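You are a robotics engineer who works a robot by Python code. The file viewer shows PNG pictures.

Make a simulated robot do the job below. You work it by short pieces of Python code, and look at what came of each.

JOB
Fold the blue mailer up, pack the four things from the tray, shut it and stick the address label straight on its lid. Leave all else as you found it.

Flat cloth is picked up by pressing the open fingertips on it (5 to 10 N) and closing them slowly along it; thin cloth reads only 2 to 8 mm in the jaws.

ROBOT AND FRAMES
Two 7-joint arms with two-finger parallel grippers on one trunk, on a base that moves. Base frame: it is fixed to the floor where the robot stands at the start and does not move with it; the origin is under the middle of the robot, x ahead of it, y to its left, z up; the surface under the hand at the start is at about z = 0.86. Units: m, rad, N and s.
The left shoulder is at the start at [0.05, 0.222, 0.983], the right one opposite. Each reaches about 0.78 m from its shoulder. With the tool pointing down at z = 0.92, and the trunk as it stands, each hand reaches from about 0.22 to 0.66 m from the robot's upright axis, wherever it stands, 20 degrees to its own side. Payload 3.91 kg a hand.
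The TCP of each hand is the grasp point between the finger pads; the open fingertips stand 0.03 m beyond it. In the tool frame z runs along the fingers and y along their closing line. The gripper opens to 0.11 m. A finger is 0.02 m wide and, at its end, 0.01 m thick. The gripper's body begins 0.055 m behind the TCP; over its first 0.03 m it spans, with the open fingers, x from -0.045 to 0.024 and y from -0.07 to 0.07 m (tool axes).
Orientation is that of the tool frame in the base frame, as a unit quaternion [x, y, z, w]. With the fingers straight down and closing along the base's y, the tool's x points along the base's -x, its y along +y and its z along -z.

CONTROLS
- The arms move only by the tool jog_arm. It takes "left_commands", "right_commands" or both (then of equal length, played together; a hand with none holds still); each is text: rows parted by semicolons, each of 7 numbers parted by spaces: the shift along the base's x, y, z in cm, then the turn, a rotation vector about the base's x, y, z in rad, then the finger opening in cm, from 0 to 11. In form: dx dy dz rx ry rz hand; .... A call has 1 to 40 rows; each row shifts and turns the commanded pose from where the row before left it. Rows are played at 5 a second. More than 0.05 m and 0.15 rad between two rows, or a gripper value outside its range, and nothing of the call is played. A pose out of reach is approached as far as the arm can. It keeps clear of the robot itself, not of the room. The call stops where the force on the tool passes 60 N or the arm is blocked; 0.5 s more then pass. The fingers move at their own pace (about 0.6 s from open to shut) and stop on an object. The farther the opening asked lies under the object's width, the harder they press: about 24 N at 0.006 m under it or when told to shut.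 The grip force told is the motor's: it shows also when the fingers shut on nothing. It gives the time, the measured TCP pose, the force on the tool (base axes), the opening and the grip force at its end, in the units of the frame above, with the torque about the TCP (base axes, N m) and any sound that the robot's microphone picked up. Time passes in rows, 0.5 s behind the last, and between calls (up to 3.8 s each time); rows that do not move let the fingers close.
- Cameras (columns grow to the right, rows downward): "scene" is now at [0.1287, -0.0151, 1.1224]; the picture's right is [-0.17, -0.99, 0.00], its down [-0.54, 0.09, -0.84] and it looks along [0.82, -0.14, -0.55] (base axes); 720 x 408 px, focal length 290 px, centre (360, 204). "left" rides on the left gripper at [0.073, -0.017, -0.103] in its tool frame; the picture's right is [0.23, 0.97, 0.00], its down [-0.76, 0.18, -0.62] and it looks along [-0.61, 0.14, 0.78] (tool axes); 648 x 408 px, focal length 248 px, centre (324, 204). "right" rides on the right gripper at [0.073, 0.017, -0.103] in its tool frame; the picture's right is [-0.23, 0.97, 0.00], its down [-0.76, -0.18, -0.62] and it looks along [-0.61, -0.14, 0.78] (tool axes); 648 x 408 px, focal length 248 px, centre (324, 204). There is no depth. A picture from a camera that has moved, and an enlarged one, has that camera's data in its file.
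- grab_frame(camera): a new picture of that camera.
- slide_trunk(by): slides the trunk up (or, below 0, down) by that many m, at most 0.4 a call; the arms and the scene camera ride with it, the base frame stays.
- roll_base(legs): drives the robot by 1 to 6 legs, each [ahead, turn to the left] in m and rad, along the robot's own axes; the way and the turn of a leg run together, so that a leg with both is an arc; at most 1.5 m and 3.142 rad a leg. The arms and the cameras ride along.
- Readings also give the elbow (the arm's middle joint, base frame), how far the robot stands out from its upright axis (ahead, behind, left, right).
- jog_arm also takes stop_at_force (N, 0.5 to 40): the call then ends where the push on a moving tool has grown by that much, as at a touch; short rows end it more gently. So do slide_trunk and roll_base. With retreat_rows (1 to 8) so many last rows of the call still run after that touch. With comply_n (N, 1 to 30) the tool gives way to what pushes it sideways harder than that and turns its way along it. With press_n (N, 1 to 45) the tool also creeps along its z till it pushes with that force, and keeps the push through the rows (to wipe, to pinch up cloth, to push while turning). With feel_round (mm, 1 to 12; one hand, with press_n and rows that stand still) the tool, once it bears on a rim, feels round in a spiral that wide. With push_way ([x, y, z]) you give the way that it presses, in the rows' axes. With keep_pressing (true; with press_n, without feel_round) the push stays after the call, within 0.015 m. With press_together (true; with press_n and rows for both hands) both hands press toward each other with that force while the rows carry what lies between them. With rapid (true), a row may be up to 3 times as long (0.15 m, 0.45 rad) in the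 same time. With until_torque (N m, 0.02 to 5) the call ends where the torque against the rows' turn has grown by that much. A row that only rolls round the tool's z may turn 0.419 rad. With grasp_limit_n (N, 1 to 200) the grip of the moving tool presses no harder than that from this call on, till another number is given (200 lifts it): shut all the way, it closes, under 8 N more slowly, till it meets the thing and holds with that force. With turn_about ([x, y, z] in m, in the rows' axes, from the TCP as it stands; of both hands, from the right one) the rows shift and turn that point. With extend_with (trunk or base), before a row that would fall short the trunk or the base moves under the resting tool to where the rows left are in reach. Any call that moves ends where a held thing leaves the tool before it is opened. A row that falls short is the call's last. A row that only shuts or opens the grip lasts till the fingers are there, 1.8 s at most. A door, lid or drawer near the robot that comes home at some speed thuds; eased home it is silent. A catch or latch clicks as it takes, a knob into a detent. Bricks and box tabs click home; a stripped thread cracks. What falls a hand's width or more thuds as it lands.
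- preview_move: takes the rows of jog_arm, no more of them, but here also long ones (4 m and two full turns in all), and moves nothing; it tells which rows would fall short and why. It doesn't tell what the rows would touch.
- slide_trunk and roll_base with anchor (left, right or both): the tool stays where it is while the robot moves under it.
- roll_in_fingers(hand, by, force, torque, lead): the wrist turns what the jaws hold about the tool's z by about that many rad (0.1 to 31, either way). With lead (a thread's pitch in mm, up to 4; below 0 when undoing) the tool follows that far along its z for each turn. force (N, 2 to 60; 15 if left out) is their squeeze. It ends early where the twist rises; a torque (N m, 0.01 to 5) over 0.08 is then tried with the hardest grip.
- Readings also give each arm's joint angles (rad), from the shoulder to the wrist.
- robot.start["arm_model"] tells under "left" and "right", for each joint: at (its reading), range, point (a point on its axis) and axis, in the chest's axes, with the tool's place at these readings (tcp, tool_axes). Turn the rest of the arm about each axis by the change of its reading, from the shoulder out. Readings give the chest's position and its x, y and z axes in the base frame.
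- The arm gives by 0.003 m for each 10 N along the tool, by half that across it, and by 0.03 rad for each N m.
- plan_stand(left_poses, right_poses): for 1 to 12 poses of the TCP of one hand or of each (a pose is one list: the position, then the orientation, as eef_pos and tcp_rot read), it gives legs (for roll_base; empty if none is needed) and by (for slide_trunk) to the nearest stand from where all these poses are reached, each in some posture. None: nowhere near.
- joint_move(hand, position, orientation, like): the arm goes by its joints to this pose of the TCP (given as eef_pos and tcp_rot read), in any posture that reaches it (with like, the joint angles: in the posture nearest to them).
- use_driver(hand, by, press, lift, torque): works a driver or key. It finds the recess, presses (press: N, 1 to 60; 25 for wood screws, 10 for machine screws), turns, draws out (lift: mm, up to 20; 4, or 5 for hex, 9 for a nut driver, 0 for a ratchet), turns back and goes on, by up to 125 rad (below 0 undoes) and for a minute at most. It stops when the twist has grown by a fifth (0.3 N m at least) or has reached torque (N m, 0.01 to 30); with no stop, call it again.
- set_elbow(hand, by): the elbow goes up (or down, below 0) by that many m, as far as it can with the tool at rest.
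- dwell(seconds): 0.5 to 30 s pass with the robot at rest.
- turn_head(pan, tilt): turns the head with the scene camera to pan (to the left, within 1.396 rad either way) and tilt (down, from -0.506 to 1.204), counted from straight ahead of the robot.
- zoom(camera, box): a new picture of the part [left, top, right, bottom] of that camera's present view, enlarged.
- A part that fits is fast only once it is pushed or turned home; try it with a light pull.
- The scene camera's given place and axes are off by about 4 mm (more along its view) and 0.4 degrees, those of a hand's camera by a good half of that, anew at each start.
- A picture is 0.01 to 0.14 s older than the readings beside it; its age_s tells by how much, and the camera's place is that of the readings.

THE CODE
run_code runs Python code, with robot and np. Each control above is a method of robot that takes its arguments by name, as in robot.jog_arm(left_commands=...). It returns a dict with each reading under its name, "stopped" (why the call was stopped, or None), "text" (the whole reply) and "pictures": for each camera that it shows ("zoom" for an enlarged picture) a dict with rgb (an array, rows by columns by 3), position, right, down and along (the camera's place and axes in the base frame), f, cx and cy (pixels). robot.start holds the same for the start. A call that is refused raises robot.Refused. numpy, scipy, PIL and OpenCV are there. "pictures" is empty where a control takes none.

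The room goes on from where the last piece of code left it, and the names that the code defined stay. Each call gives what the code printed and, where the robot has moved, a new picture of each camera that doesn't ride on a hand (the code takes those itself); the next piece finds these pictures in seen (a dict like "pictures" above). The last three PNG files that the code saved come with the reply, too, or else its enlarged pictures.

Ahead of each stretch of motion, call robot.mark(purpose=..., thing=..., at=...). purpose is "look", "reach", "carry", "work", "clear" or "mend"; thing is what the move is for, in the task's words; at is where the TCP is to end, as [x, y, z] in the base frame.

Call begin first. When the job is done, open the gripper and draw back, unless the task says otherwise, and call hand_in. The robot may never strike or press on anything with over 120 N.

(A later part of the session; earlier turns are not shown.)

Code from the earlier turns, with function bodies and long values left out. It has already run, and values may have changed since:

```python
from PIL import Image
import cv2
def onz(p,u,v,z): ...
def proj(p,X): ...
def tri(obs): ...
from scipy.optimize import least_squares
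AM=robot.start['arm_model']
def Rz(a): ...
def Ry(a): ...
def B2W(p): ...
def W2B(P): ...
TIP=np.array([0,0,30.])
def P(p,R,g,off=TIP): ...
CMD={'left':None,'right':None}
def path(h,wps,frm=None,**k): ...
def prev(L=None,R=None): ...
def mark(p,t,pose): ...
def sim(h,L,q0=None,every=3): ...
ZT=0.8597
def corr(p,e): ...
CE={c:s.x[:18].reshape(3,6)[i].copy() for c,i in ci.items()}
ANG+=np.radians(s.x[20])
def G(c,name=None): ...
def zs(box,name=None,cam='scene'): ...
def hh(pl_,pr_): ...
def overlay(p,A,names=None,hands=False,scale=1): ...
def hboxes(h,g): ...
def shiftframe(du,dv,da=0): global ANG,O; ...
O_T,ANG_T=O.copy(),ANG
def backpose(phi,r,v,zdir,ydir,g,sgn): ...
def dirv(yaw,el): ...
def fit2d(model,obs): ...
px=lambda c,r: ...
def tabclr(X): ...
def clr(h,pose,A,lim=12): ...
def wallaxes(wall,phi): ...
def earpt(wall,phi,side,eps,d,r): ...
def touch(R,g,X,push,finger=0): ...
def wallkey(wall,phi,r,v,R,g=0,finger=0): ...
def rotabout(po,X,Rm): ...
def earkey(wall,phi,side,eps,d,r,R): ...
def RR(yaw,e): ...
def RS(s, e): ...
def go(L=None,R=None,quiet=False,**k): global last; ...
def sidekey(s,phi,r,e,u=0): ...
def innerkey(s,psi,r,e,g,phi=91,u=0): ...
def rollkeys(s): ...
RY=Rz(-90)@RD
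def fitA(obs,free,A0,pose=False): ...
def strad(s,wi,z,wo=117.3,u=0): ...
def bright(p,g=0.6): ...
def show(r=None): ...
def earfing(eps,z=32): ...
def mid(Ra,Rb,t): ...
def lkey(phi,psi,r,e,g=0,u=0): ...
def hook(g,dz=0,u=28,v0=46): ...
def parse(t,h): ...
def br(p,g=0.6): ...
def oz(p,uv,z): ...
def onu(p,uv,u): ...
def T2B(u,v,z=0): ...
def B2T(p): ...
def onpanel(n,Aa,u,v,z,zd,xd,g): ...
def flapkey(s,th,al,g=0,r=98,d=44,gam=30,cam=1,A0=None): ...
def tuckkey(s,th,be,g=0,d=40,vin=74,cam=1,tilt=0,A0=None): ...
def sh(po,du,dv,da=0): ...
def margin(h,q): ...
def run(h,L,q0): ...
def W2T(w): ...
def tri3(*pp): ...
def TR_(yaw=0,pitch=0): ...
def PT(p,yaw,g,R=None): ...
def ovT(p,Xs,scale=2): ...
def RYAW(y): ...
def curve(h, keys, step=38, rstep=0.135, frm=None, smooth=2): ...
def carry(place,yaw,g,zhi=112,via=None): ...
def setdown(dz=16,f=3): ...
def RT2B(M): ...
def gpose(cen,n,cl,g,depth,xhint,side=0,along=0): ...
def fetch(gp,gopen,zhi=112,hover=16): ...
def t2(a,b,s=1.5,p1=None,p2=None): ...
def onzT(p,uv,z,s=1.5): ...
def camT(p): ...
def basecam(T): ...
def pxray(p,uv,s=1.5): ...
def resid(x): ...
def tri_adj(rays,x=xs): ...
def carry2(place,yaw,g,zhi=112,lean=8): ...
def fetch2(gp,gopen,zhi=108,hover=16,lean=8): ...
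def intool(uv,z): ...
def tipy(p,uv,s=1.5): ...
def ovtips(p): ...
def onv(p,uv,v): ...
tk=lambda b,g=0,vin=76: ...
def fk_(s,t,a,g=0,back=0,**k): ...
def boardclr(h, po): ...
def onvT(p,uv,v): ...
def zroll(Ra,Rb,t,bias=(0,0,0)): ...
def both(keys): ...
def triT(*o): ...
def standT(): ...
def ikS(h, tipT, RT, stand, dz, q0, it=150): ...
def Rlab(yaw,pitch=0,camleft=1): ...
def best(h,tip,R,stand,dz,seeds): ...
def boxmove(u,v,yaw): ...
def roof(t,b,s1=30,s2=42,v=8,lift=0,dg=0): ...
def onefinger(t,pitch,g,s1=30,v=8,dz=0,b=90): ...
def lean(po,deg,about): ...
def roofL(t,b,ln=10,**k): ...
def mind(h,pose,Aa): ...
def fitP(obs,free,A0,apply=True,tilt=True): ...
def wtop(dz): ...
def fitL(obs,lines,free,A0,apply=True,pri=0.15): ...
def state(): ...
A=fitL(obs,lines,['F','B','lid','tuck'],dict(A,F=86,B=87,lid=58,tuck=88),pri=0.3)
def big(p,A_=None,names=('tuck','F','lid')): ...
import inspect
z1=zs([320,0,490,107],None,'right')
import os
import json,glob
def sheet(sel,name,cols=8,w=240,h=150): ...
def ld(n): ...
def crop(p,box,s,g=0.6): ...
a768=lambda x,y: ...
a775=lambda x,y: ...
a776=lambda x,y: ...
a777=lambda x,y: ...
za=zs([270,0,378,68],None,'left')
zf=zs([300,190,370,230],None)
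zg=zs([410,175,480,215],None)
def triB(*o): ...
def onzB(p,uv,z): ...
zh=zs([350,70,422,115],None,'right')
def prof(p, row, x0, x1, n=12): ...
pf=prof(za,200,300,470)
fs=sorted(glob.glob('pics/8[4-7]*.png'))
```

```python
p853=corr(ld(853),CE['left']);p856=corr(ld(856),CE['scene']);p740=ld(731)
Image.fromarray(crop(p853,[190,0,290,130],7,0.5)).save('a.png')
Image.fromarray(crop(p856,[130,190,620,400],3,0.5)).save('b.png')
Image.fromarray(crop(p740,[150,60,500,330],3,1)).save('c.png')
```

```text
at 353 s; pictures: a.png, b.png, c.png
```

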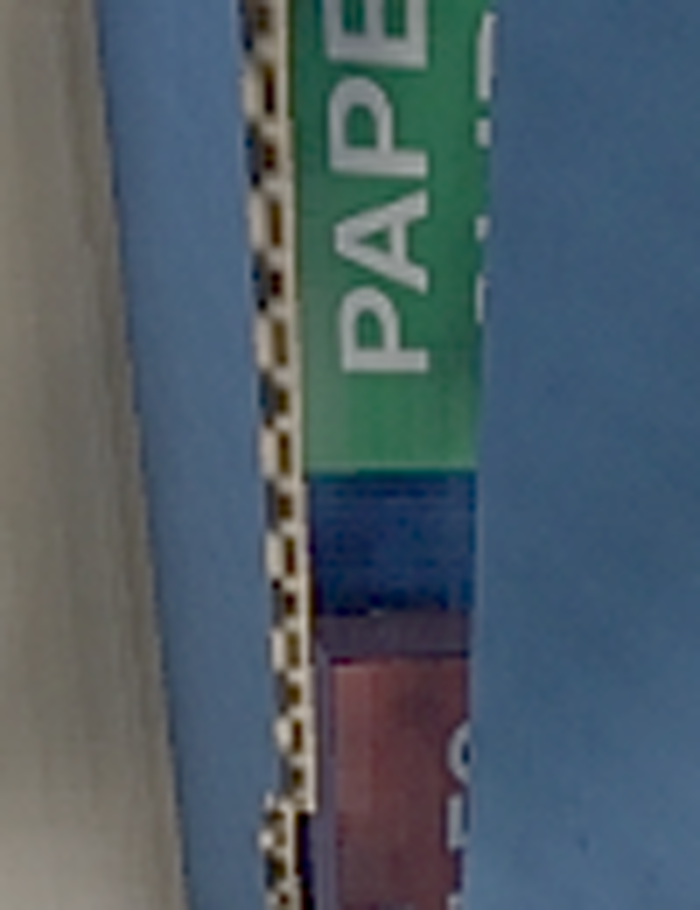

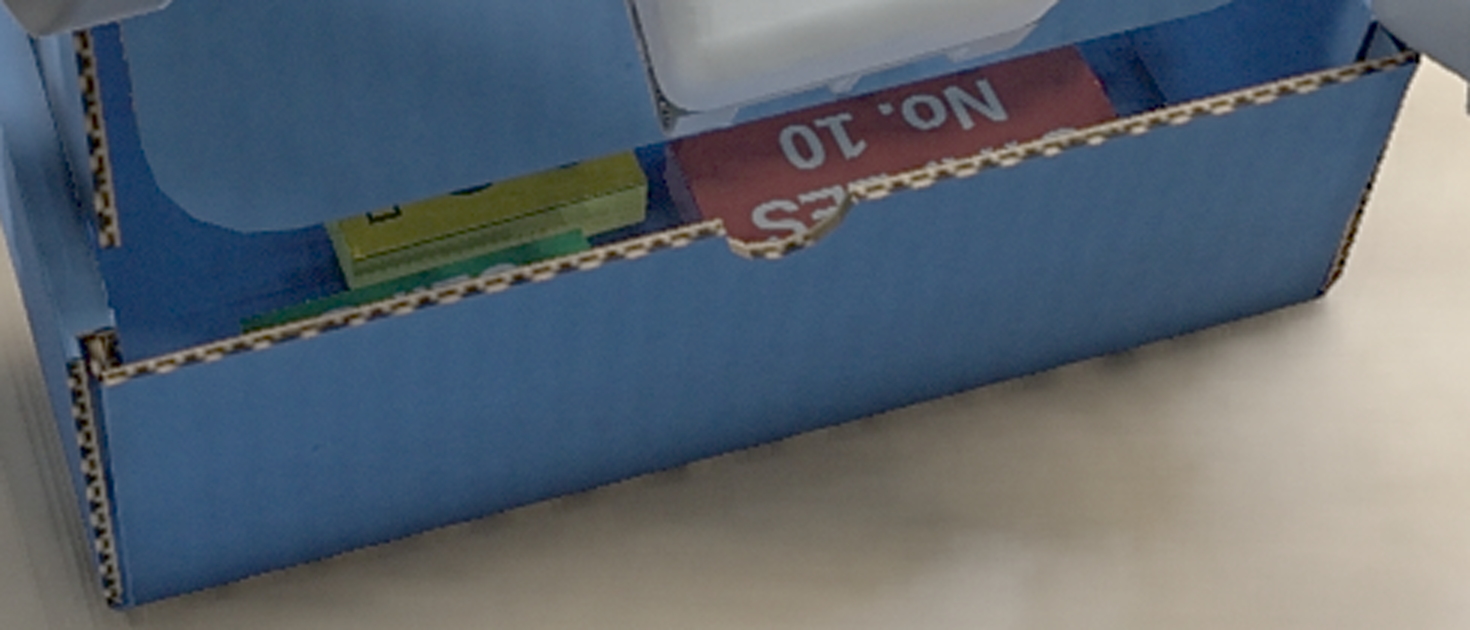

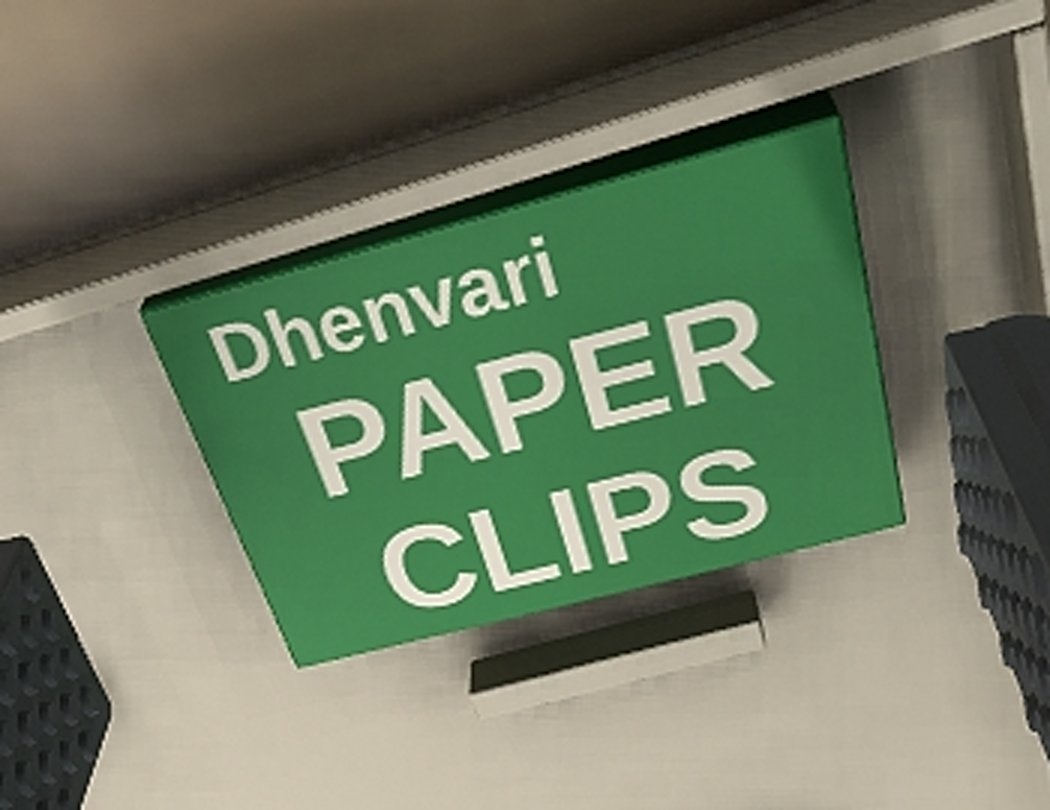

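```python
Hm=cv2.getPerspectiveTransform(np.float32([[141,311],[838,114],[905,522],[299,667]]),np.float32([[0,0],[66,0],[66,42.3],[0,42.3]]))
print('P top-left, bottom-left',cv2.perspectiveTransform(np.float32([[[296,411],[329,498]]]),Hm))
f=lambda x,y:(190+x/7,y/7)
print(W2B(p853['position']))
for zz in(14,15,17):
    print(zz,'P top',onzB(p853,f(343,373),zz),'P bot',onzB(p853,f(427,372),zz),'E top',onzB(p853,f(326,30),zz),'red front',onzB(p853,f(330,662),zz))
print('wall bottom outer',onzB(p853,f(98,20),0),onzB(p853,f(140,440),0),onzB(p853,f(188,900),0))
print('wall top inner',onzB(p853,f(291,20),73.8),onzB(p853,f(315,790),73.8))
f=lambda x,y:(130+x/3,190+y/3)
print('scene: wall bottom',onzB(p856,f(122,607),0),onzB(p856,f(1320,296),0))
for zz in(14,17):print('green back',onzB(p856,f(241,319),zz),onzB(p856,f(583,229),zz),'yellow front top',onzB(p856,f(352,258),zz+2),'bottom',onzB(p856,f(352,288),3))
```

```text
P top-left, bottom-left [[[10.4190645 13.630963 ]
  [10.245813  23.579176 ]]]
[-118.37286788  103.21477047  217.0287285 ]
14 P top [-55.5  24.8  14. ] P bot [-46.4  25.2  14. ] E top [-56.2  54.5  14. ] red front [-58.1  -7.1  14. ]
15 P top [-55.8  25.2  15. ] P bot [-46.7  25.6  15. ] E top [-56.5  54.8  15. ] red front [-58.4  -6.5  15. ]
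17 P top [-56.5  26.   17. ] P bot [-47.5  26.4  17. ] E top [-57.1  55.3  17. ] red front [-59.   -5.5  17. ]
wall bottom outer [-73.5  49.7   0. ] [-73.9  11.9   0. ] [-74.4 -47.3   0. ]
wall top inner [-76.7  69.2  73.8] [-77.6  13.7  73.8]
scene: wall bottom [-73.1 114.5   0. ] [ -75.1 -115.1    0. ]
green back [-29.4  80.5  14. ] [-28.5  14.8  14. ] yellow front top [-23.6  57.8  16. ] bottom [-20.4  57.2   3. ]
green back [-31.7  81.   17. ] [-30.8  15.8  17. ] yellow front top [-25.9  58.4  19. ] bottom [-20.4  57.2   3. ]
at 353 s; pictures: none, as the robot has not moved
```

```python
a=CMD['left'];t=(a[0]+[-6,22,34.],a[1],60.)
L=path('left',[((a[0]+[0,0,12.],a[1],70.),dict(n=1)),(t,dict(n=1))])
mark('mend','mailer lid',t)
go(L=L)
pl=G('left','l.png');pr=G('right');z=zs([300,135,470,250],'z.png')
zh2=zs([320,0,490,107],None,'right');Image.fromarray(br(zh2,0.45)[::-1,::-1]).save('a.png')
```

```text
left tip [-75.2, 29.6, 114.0] z [-0. -0. -1.] y [ 1. -0. -0.] g 60.1 F [-0.6 -0.6  0.4] T [0.03 0.01 0.02] gf 0.0 q [ 1.49  0.15 -1.49  1.51  1.48 -1.62  0.08]
right tip [-114.4, -168.3, 109.3] z [ 0.95  0.13 -0.28] y [-0.14  0.99  0.  ] g 0.0 F [ 0.1 -1.   0.1] T [ 0.01 -0.01 -0.02] gf 18.9 q [ 1.36  1.43 -2.08  2.26 -0.84 -0.55  2.09]
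stopped: None ['time: 353.4']
at 353 s; pictures: scene, l.png, z.png, a.png
```

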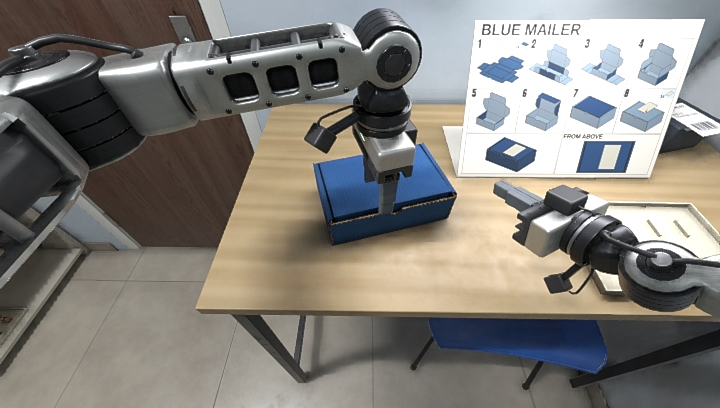

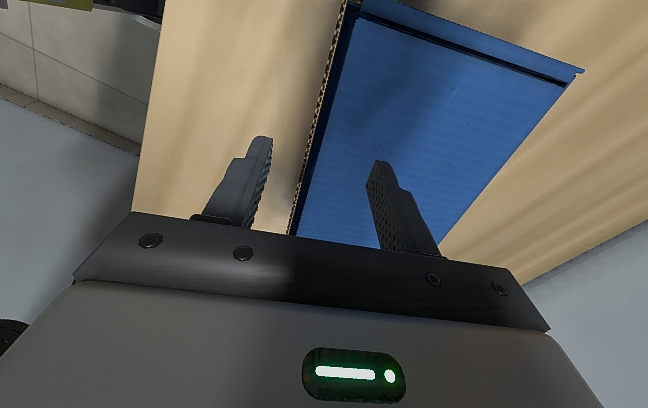

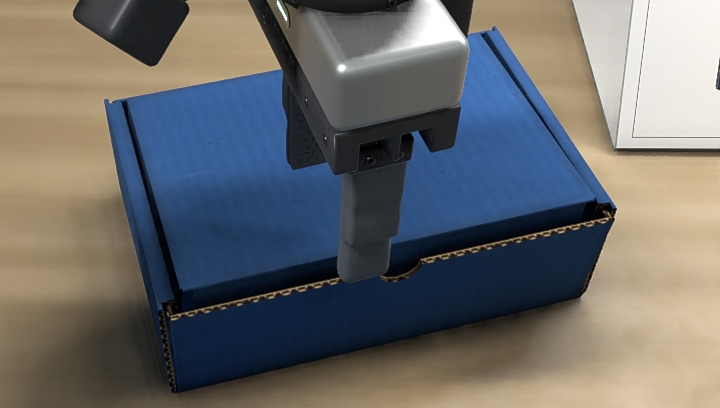

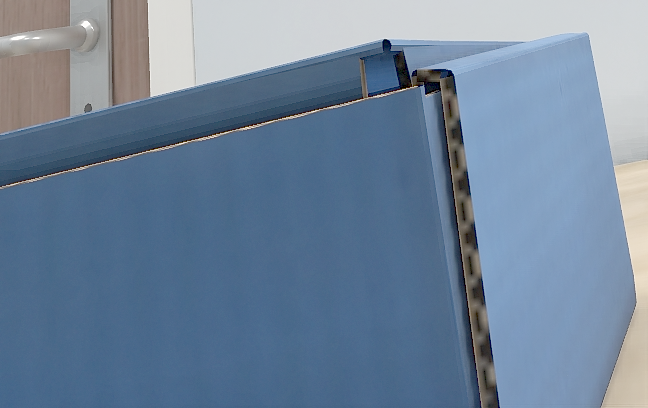

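```python
def fitC(obs,apply=False):
    def f(x):
        r=[]
        for p,X,uv in obs:
            uu,w=proj(p,B2W(Rz(x[2])@np.array(X,float)+[x[0],x[1],0]));r+=list((uu-np.array(uv))/p['f']*w*1000)
        return np.array(r)
    s=least_squares(f,[0,0,0]);print('du,dv,da',np.round(s.x,1),'res',np.round(s.fun,1))
    if apply:shiftframe(*s.x)
    return s.x
oS=[(z,(-75.5,115,76),(160,309)),(z,(75.5,115,76),(106.5,100)),(z,(-75.5,-115,76),(615,209)),(z,(75.5,-115,76),(493,27)),(z,(-75,113,0.5),(175,392)),(z,(-75,-113,0.5),(581,297))]
oR=[(zh2,(-75.5,-115.5,76),(195,337)),(zh2,(75.5,-115.5,76),(61,375)),(zh2,(75.5,-115.5,0.5),(12,105))]
oL=[(pl,(75.5,115.5,76),(584,70.5))]
fitC(oS);fitC(oR);fitC(oS+oR+oL,True)
A.update(B=90,lid=87.3,F=85.5,tuck=91,fL=90,fR=90)
Image.fromarray(overlay(dict(z,rgb=br(z)),A,names=['lid','F','oL','oR'],scale=2)).save('c.png')
Image.fromarray(overlay(dict(pl,rgb=br(pl)),A,names=['lid','F','oL','oR'],scale=2)).save('b.png')
print(B2T([0,0,0]),np.degrees(ANG-ANG_T));show()
print(hboxes('left',0))
```

```text
du,dv,da [-2.9 -5.  -2.1] res [ 1.  -0.2  0.5 -1.4 -0.5 -0.2 -0.1 -0.4  1.7  1.1 -2.5  1.7]
du,dv,da [15.3 -6.1 -2.8] res [-0.3 -1.4 -0.2 -2.6 -0.4  0.1]
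du,dv,da [-2.5 -6.2 -1.8] res [ 2.6 -0.4  1.3 -1.5  0.5 -1.2  0.3 -1.1  3.2  0.9 -1.5  0.6  2.  -2.1
  2.7 -3.3  1.8 -4.8  1.9  3.3]
[ 72.45418141 -33.55091136   0.        ] 16.35755162773007
left tip [-73.8, 33.5, 114.0] z [-0. -0. -1.] y [ 1.    0.03 -0.  ] g 60.1 F [-0.6 -0.6  0.4] T [0.03 0.01 0.02] gf 0.0 q [ 1.49  0.15 -1.49  1.51  1.48 -1.62  0.08]
right tip [-106.7, -165.4, 109.3] z [ 0.95  0.16 -0.28] y [-0.17  0.99  0.  ] g 0.0 F [ 0.2 -1.   0.1] T [ 0.01 -0.01 -0.02] gf 18.9 q [ 1.36  1.43 -2.08  2.26 -0.84 -0.55  2.09]
stopped: None ['time: 353.4']
{'f+': [(-10, 10, 0.0, 10.0, -5, 30), (-11, 11, 0.0, 16.0, -45, -5)], 'f-': [(-10, 10, -10.0, -0.0, -5, 30), (-11, 11, -16.0, -0.0, -45, -5)], 'body': [(-23, 23, -57, 57, -106, -55), (-15, 15, 0.0, 16.0, -72, -45), (-15, 15, -16.0, -0.0, -72, -45)], 'xbox': [(-45, -23, -35, 35, -110, -60)], 'wrist': [(-35, 35, -35, 35, -150, -106), (-42, 42, -42, 42, -232, -150)], 'cam': [(60, 93, -34, -2, -128, -94), (30, 75, -23.0, 5.0, -142, -112)]}
at 353 s; pictures: c.png, b.png
```

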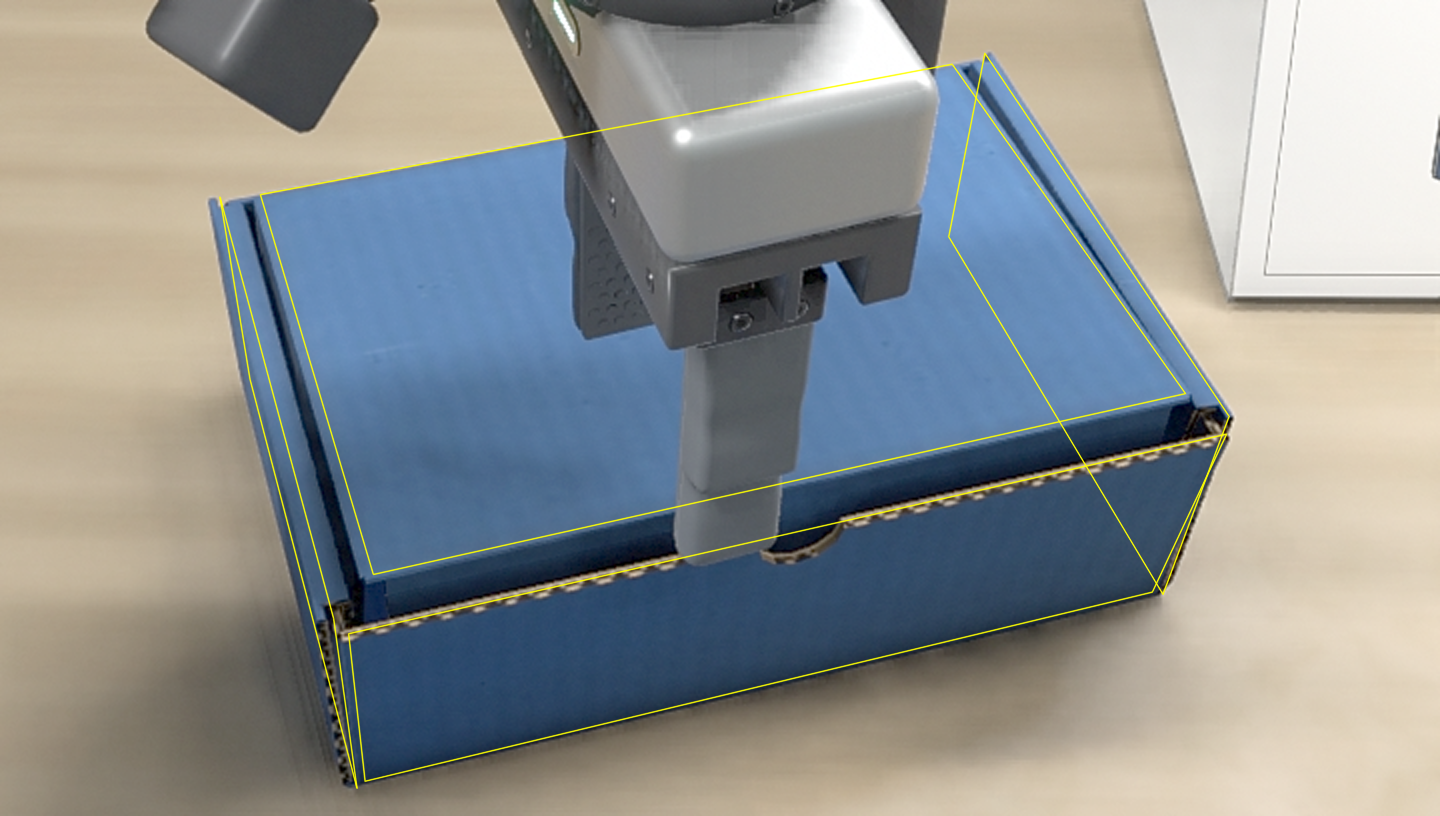

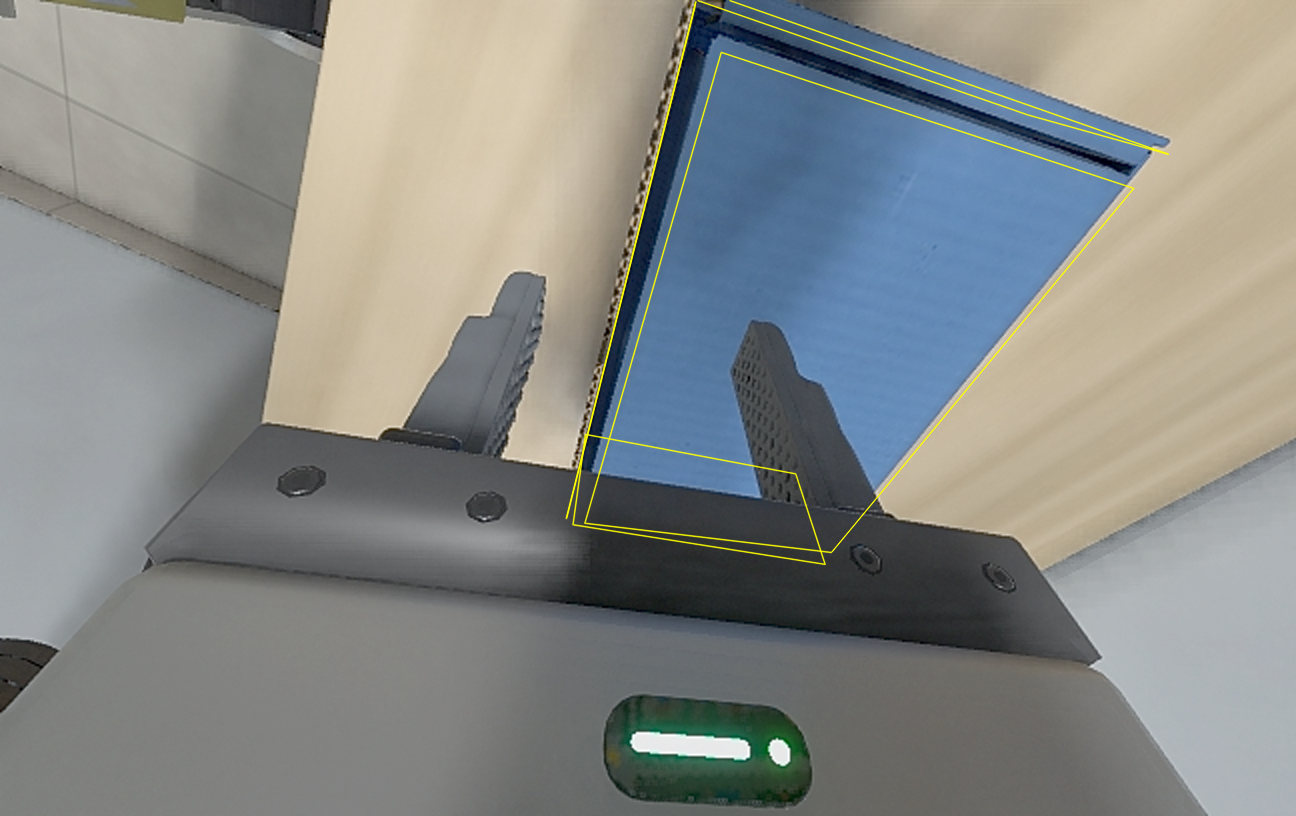

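```python
shiftframe(-1,1.5,0)
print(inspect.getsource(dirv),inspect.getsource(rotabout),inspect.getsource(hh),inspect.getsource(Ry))
def sqL(d,el=32,yaw=14,u=-55,zc=46):
    R=Ry(el)@Rlab(-yaw,0);return P([u,116+d,zc],R,0,off=(-10,0,30))
def sqR(d,el=32,yaw=14,u=-55,zc=46,mode=0):
    if mode==0: R=Ry(el)@Rlab(yaw,0);off=(10,0,30)
    elif mode==1:
        zz=dirv(yaw,0);x=np.array([0,0,-1.]);R=Ry(el)@np.column_stack([x,np.cross(zz,x),zz]);off=(0,10,30)
    else: R=Ry(el)@Rlab(yaw,0,-1);off=(-10,0,30)
    return P([u,-116-d,zc],R,0,off=off)
PIV=np.array([74,0,1.5])
print(np.round(sqL(0)[1],2))
for h,po in [('left',sqL(0)),('right',sqR(0)),('right',sqR(0,mode=1))]:
    print(h,clr(h,po,A,10))
    L=path(h,[po])+[rotabout(po,PIV,Ry(t)) for t in range(5,60,5)]
    q=sim(h,L,every=4);print('margin',margin(h,q), 'board',[boardclr(h,w) for w in L[-12::4]])
print(AM['left']['range'],AM['right']['range'])
```

```text
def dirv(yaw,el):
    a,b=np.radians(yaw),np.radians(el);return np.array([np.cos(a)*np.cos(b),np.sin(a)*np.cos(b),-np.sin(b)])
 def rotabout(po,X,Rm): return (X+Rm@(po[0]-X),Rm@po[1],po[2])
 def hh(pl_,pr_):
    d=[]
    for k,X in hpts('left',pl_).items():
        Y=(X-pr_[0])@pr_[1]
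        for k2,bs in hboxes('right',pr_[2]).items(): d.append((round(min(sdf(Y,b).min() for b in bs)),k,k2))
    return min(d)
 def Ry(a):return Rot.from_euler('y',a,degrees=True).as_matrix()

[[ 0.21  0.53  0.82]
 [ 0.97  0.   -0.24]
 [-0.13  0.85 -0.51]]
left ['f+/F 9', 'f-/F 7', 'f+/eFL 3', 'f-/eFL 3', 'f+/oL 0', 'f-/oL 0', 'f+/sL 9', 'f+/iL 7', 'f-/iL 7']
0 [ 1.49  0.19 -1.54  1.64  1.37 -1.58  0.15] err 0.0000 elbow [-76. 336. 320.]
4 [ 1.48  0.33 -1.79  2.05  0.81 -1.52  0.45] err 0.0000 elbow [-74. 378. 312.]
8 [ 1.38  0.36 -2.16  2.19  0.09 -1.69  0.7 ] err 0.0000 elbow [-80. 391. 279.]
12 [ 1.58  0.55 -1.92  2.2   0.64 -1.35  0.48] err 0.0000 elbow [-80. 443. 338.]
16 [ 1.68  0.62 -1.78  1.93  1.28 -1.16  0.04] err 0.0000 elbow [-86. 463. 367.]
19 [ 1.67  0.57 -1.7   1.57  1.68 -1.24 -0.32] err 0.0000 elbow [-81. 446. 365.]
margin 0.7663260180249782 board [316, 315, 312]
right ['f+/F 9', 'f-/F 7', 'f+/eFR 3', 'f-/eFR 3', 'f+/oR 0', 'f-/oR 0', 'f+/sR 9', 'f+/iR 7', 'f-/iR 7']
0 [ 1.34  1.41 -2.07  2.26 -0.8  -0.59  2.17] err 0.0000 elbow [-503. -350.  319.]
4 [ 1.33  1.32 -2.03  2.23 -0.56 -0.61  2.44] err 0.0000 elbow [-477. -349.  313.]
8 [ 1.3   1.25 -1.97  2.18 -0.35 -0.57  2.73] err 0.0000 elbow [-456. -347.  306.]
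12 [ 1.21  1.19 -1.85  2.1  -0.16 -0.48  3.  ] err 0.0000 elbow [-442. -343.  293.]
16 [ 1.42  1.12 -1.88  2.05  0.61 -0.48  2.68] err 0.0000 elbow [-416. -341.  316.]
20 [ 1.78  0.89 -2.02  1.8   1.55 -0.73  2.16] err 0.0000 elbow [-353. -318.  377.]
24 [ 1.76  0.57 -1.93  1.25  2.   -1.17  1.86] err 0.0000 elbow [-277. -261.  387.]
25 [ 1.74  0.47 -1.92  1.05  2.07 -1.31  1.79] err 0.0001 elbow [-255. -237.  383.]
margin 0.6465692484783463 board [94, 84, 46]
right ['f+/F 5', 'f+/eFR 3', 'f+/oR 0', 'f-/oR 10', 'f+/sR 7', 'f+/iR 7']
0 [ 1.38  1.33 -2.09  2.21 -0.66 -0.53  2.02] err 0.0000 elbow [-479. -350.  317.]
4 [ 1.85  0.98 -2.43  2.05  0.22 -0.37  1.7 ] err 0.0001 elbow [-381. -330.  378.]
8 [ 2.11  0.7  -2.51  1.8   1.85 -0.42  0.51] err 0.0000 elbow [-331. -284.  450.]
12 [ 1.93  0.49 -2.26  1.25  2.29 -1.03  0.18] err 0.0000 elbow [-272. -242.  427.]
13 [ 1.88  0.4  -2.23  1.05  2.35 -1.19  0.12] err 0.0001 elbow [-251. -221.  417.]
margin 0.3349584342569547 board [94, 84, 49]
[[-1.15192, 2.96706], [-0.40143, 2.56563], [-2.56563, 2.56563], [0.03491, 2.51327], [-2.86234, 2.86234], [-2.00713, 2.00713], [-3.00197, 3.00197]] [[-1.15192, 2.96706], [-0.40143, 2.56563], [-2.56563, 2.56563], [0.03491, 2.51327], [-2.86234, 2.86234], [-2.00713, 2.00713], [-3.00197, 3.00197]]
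at 353 s; pictures: none, as the robot has not moved
```

```python
Rn=Ry(-13)@RY;g=60.
nz=lambda u,v,zz:P([u,v,zz],Rn,g,off=(0,-g/2,30))
ks=[(nz(-84,4,90),dict(n=2)),(nz(-78,0,78.5),dict(n=1)),(nz(-73.5,0,78.5),dict(n=1)),(nz(-72,0,81.5),dict(n=1)),(nz(-70.5,0,86),dict(n=1))]
L=path('left',ks)
for w in L:print(clr('left',w,A,5))
mark('mend','mailer lid',L[-1])
go(L=L)
pr=G('right');z=zs([300,135,470,250],'z.png');pl=G('left','l.png')
zh3=zs([320,0,490,107],None,'right');zh4=zs([478,0,648,107],None,'right');Image.fromarray(np.vstack([br(zh3,0.45)[::-1,::-1],br(zh4,0.45)[::-1,::-1]])).save('a.png')
```

```text
[]
[]
['f-/F 3']
['f-/F 2', 'f-/lid 2', 'f-/tuck 2']
['f-/F 4', 'f-/lid 0', 'f-/tuck 0']
['f-/lid 3', 'f-/tuck 3']
left tip [-41.4, 0.3, 92.1] z [ 0.22  0.01 -0.98] y [ 0.98 -0.    0.22] g 60.1 F [-0.1 -0.2  0.2] T [ 0.02 -0.01 -0.04] gf 0.1 q [ 1.5   0.03 -1.59  1.42  1.28 -1.56  0.08]
right tip [-105.8, -166.7, 109.3] z [ 0.95  0.16 -0.28] y [-0.17  0.99  0.  ] g 0.0 F [-0.1  0.  -2.1] T [-0.   -0.03 -0.03] gf 18.7 q [ 1.36  1.43 -2.08  2.26 -0.84 -0.55  2.09]
stopped: None ['time: 354.9']
at 355 s; pictures: scene, z.png, l.png, a.png
```

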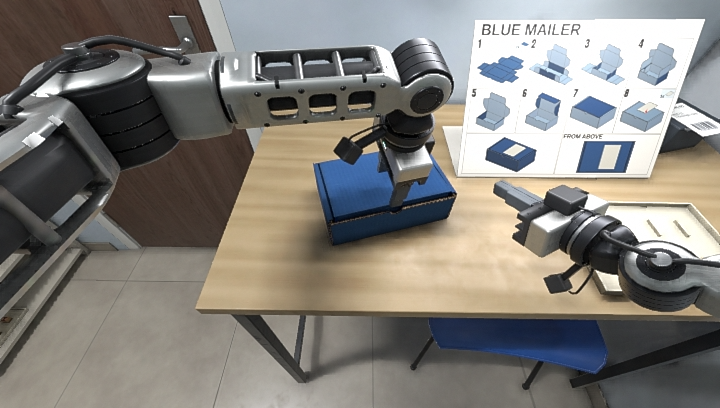

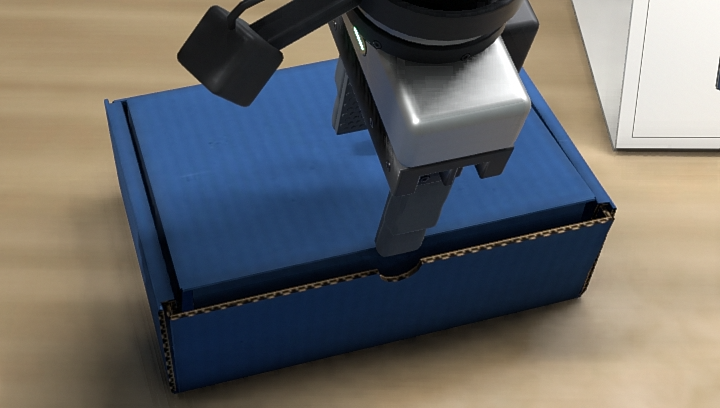

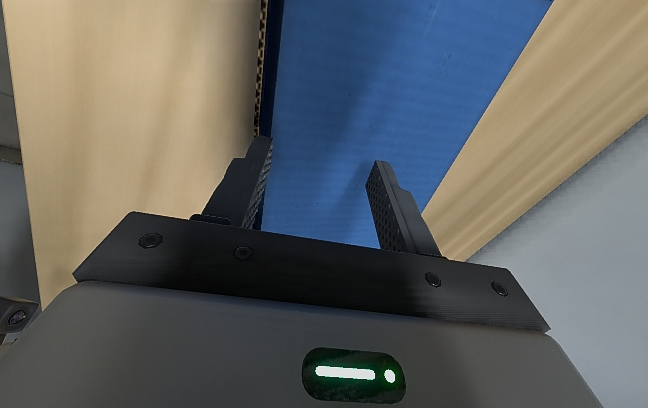

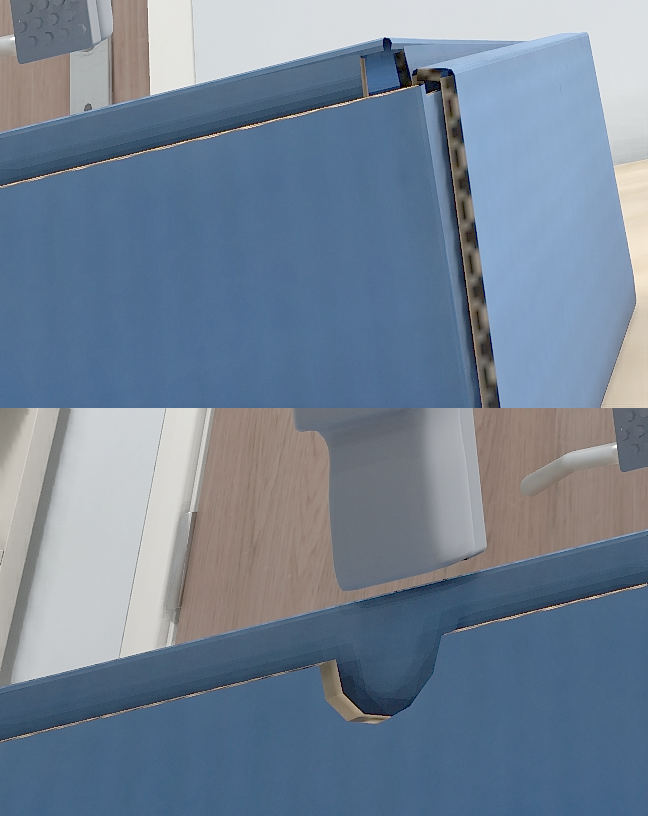

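```python
a=CMD['left'];tl=sqL(5);tr=sqR(5,mode=1)
kl=[P([-55,30,112],mid(a[1],tl[1],0.2),40),P([-62,125,108],mid(a[1],tl[1],0.75),0),sqL(20,zc=72),tl]
L=curve('left',kl,step=30)
R=curve('right',[sqR(24,mode=1,zc=66,u=-70),tr],step=12)
n=max(len(L),len(R));print(len(L),len(R))
def resamp(h,X,n):
    ks=[CMD[h]]+X;out=[]
    for t in np.arange(1,n+1)/n*len(X):
        i=min(int(t-1e-9),len(X)-1);f=t-i;p,q=ks[i],ks[i+1];out.append((p[0]+(q[0]-p[0])*f,mid(p[1],q[1],f),p[2]+(q[2]-p[2])*f))
    return out
L=resamp('left',L,n);R=resamp('right',R,n)
for l,r in zip(L,R):print(np.round(l[0]+l[1]@TIP),round(l[2]),round(mind('left',l,A),1),np.round(r[0]+r[1]@TIP),round(mind('right',r,A),1))
prev(L,R)
```

```text
8 8
[-50.  20. 105.] 47 13.6 [ -98. -163.  102.] 49.6
[-55.  44. 109.] 35 16.6 [ -91. -160.   93.] 41.5
[-57.  69. 110.] 24 15.3 [ -84. -157.   84.] 34.1
[-59.  94. 108.] 13 14.4 [ -77. -153.   76.] 27.7
[-60. 116. 103.] 5 14.1 [ -70. -149.   67.] 23.2
[-58. 134.  91.] 0 12.4 [ -64. -144.   59.] 18.1
[-54. 142.  68.] 0 15.8 [ -58. -137.   52.] 11.7
[-53. 131.  45.] 0 5.1 [ -53. -131.   45.] 5.2
preview(8): every row is in reach
at 355 s; pictures: scene
```

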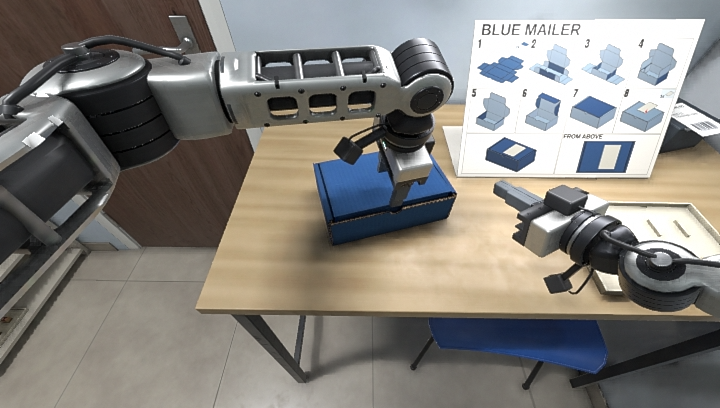

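```python
L2=L+[sqL(1.5),sqL(-1),sqL(-3)];R2=R+[sqR(1.5,mode=1),sqR(-1,mode=1),sqR(-3,mode=1)]
mark('mend','blue mailer (hold it by its sides)',L2[-1])
go(L2,R2)
z=zs([280,120,490,260],'z.png');pl=G('left','l.png');pr=G('right','r.png')
```

```text
right off by [ 1.2 -1.7 -1.7]
left tip [-53.3, 126.8, 44.0] z [ 0.82 -0.23 -0.52] y [ 0.54 -0.    0.84] g 0.0 F [-0.1  6.4  0. ] T [ 0.11 -0.01  0.15] gf 18.9 q [ 1.4   0.35 -2.17  2.19  0.12 -1.68  0.72]
right tip [-53.2, -126.2, 43.8] z [ 0.82  0.24 -0.52] y [-0.21  0.97  0.12] g 0.0 F [-3.1 -6.2  2.8] T [-0.03 -0.08 -0.08] gf 18.3 q [ 1.45  1.1  -2.12  2.05 -0.24 -0.44  1.84]
stopped: None ['time: 357.4']
at 357 s; pictures: scene, z.png, l.png, r.png
```

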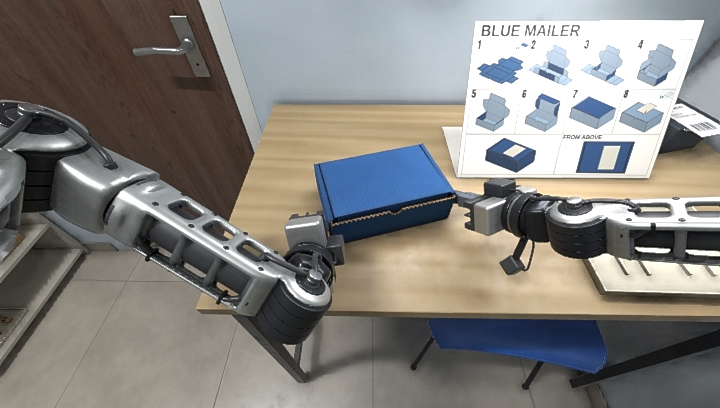

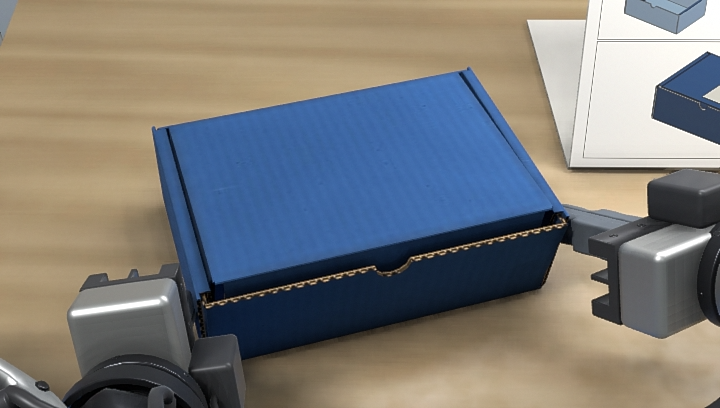

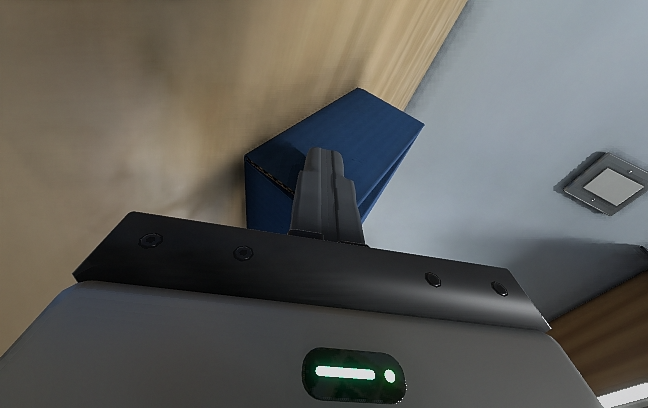

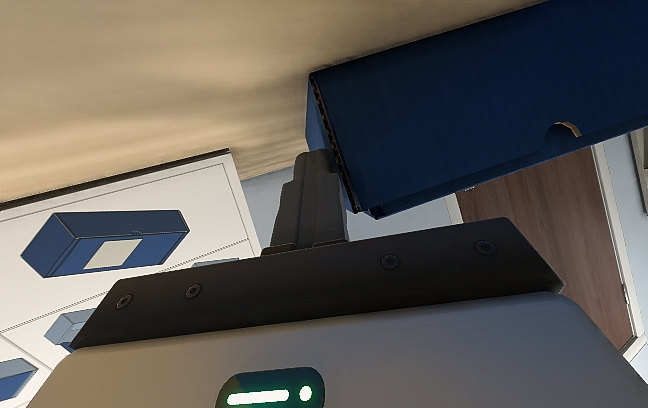

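```python
CMD['right']=R2[-1];CMD['left']=L2[-1]
HL=sqL(-4);HR=sqR(-4,mode=1)
tilt=lambda ts:([rotabout(HL,PIV,Ry(t)) for t in ts],[rotabout(HR,PIV,Ry(t)) for t in ts])
La,Ra=tilt([2,6,11,16,20,25,30,35,40,45,50,54,57])
prev(La,Ra)
La,Ra=tilt([2,6,11,16,20])
mark('mend','blue mailer (tip it back so the things slide off the front wall)',tilt([57])[0][0])
go(La,Ra);CMD['left']=La[-1];CMD['right']=Ra[-1]
z=zs([280,100,490,260],'z.png');pl=G('left','l.png');pr=G('right','r.png')
```

```text
preview(13): every row is in reach
left off by [ 1.7  1.7 -1. ]
left tip [-29.7, 125.7, 84.4] z [ 0.59 -0.23 -0.78] y [ 0.8 -0.   0.6] g 0.0 F [-1.4  7.2 -0.2] T [ 0.15 -0.01  0.14] gf 18.5 q [ 1.6   0.54 -1.94  2.19  0.68 -1.34  0.48]
right tip [-30.7, -125.3, 83.3] z [ 0.59  0.24 -0.77] y [-0.15  0.97  0.18] g 0.0 F [ 0.4 -7.6 -0.6] T [-0.22  0.02 -0.11] gf 18.4 q [ 2.08  0.79 -2.56  1.95  1.01 -0.28  1.2 ]
stopped: None ['time: 358.8']
at 359 s; pictures: scene, z.png, l.png, r.png
```

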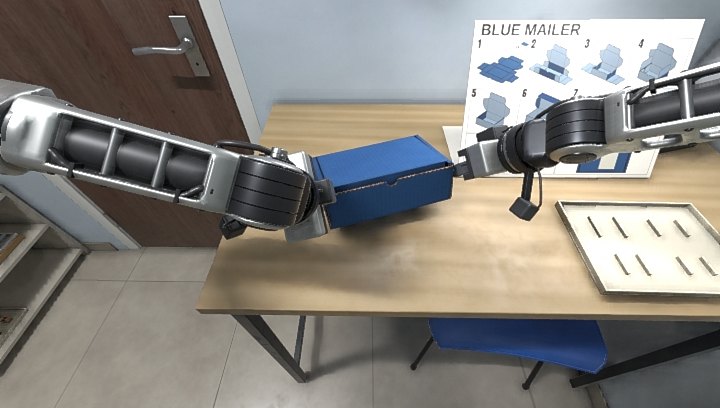

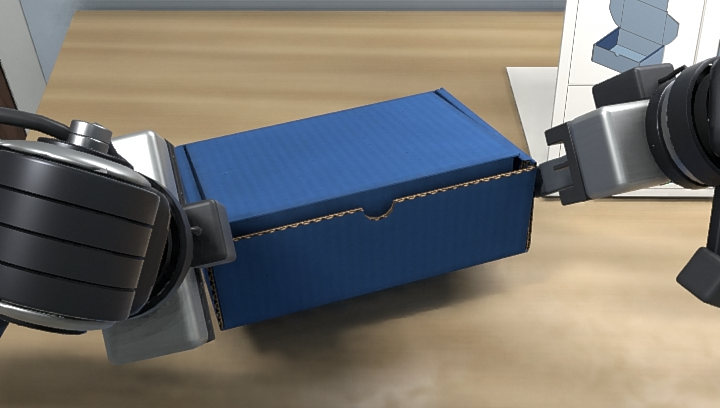

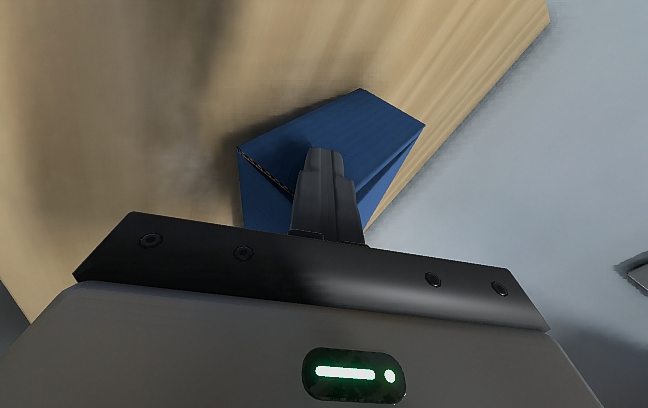

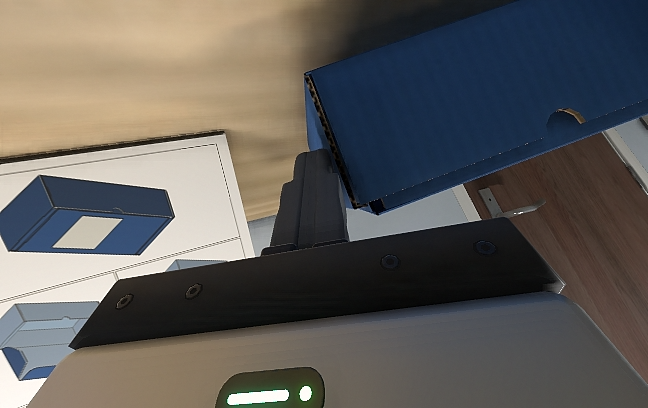

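```python
La,Ra=tilt([24,29,34,39,44,49,53,56,56])
prev(La,Ra)
go(La,Ra);CMD['left']=La[-1];CMD['right']=Ra[-1]
z=zs([280,80,490,240],'z.png');pl=G('left','l.png');pr=G('right','r.png')
```

```text
preview(9): every row is in reach
left off by [ 1.4  2.  -0.4]
left tip [40.3, 126.5, 130.9] z [ 0.03 -0.23 -0.97] y [1.   0.   0.03] g 0.0 F [1.1 8.7 0.8] T [ 0.21 -0.03 -0.02] gf 18.4 q [ 1.66  0.55 -1.69  1.53  1.7  -1.27 -0.35]
right tip [38.5, -125.5, 129.0] z [ 0.02  0.24 -0.97] y [-0.01  0.97  0.24] g 0.0 F [-0.4 -8.2 -1.4] T [-0.24 -0.    0.01] gf 18.9 q [ 1.81  0.38 -2.11  0.96  2.26 -1.29  0.14]
stopped: None ['time: 360.8']
at 361 s; pictures: scene, z.png, l.png, r.png
```

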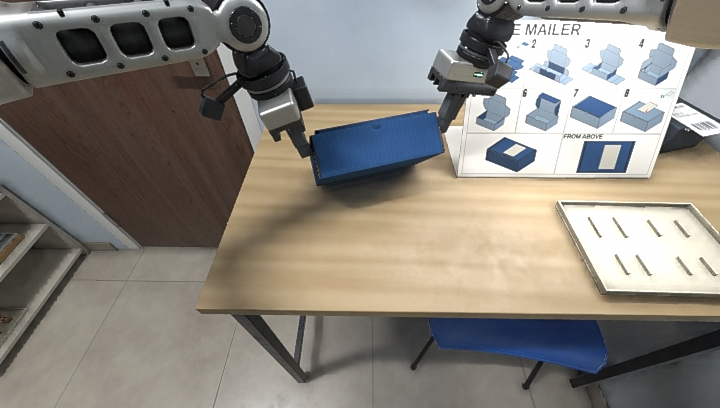

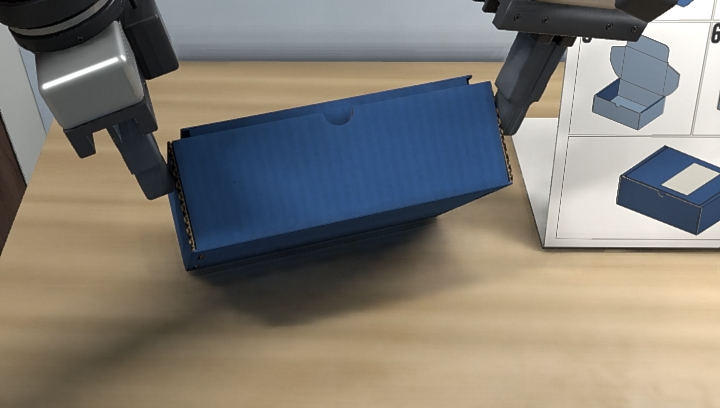

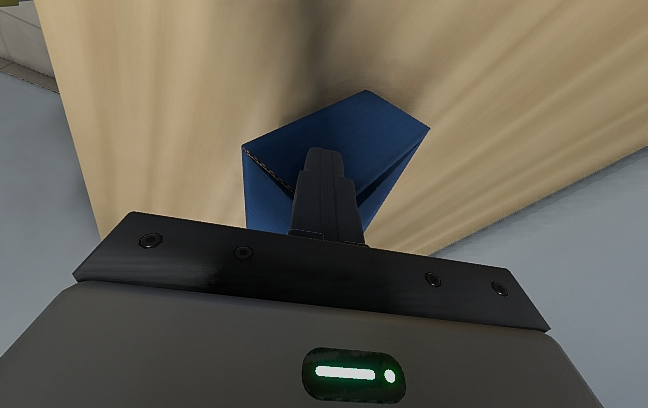

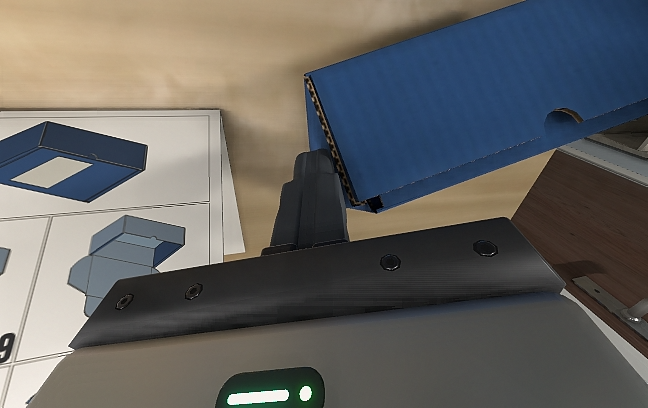

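```python
La,Ra=tilt([53,48,42,36,30,24,18,12,7,3,1,0])
La+=[sqL(-1),sqL(6)];Ra+=[sqR(-1,mode=1),sqR(6,mode=1)]
prev(La,Ra)
mark('mend','blue mailer (set it down flat)',La[-1])
go(La,Ra);CMD['left']=La[-1];CMD['right']=Ra[-1]
z=zs([300,135,470,250],'z.png');pl=G('left','l.png');pr=G('right','r.png')
```

```text
preview(14): every row is in reach
left off by [-1.7  1.5  1.4]
left tip [-54.7, 133.3, 45.8] z [ 0.82 -0.24 -0.52] y [ 0.54 -0.    0.84] g 0.0 F [-0.  -1.   0.1] T [-0.01  0.06  0.02] gf 19.0 q [ 1.44  0.35 -2.22  2.21  0.12 -1.67  0.76]
right tip [-53.4, -131.3, 44.3] z [ 0.81  0.25 -0.53] y [-0.21  0.97  0.13] g 0.0 F [-0.3 -0.8 -0.4] T [-0.01 -0.02  0.03] gf 18.9 q [ 1.15  1.17 -1.76  2.03  0.   -0.39  1.48]
stopped: None ['time: 364.1']
at 364 s; pictures: scene, z.png, l.png, r.png
```

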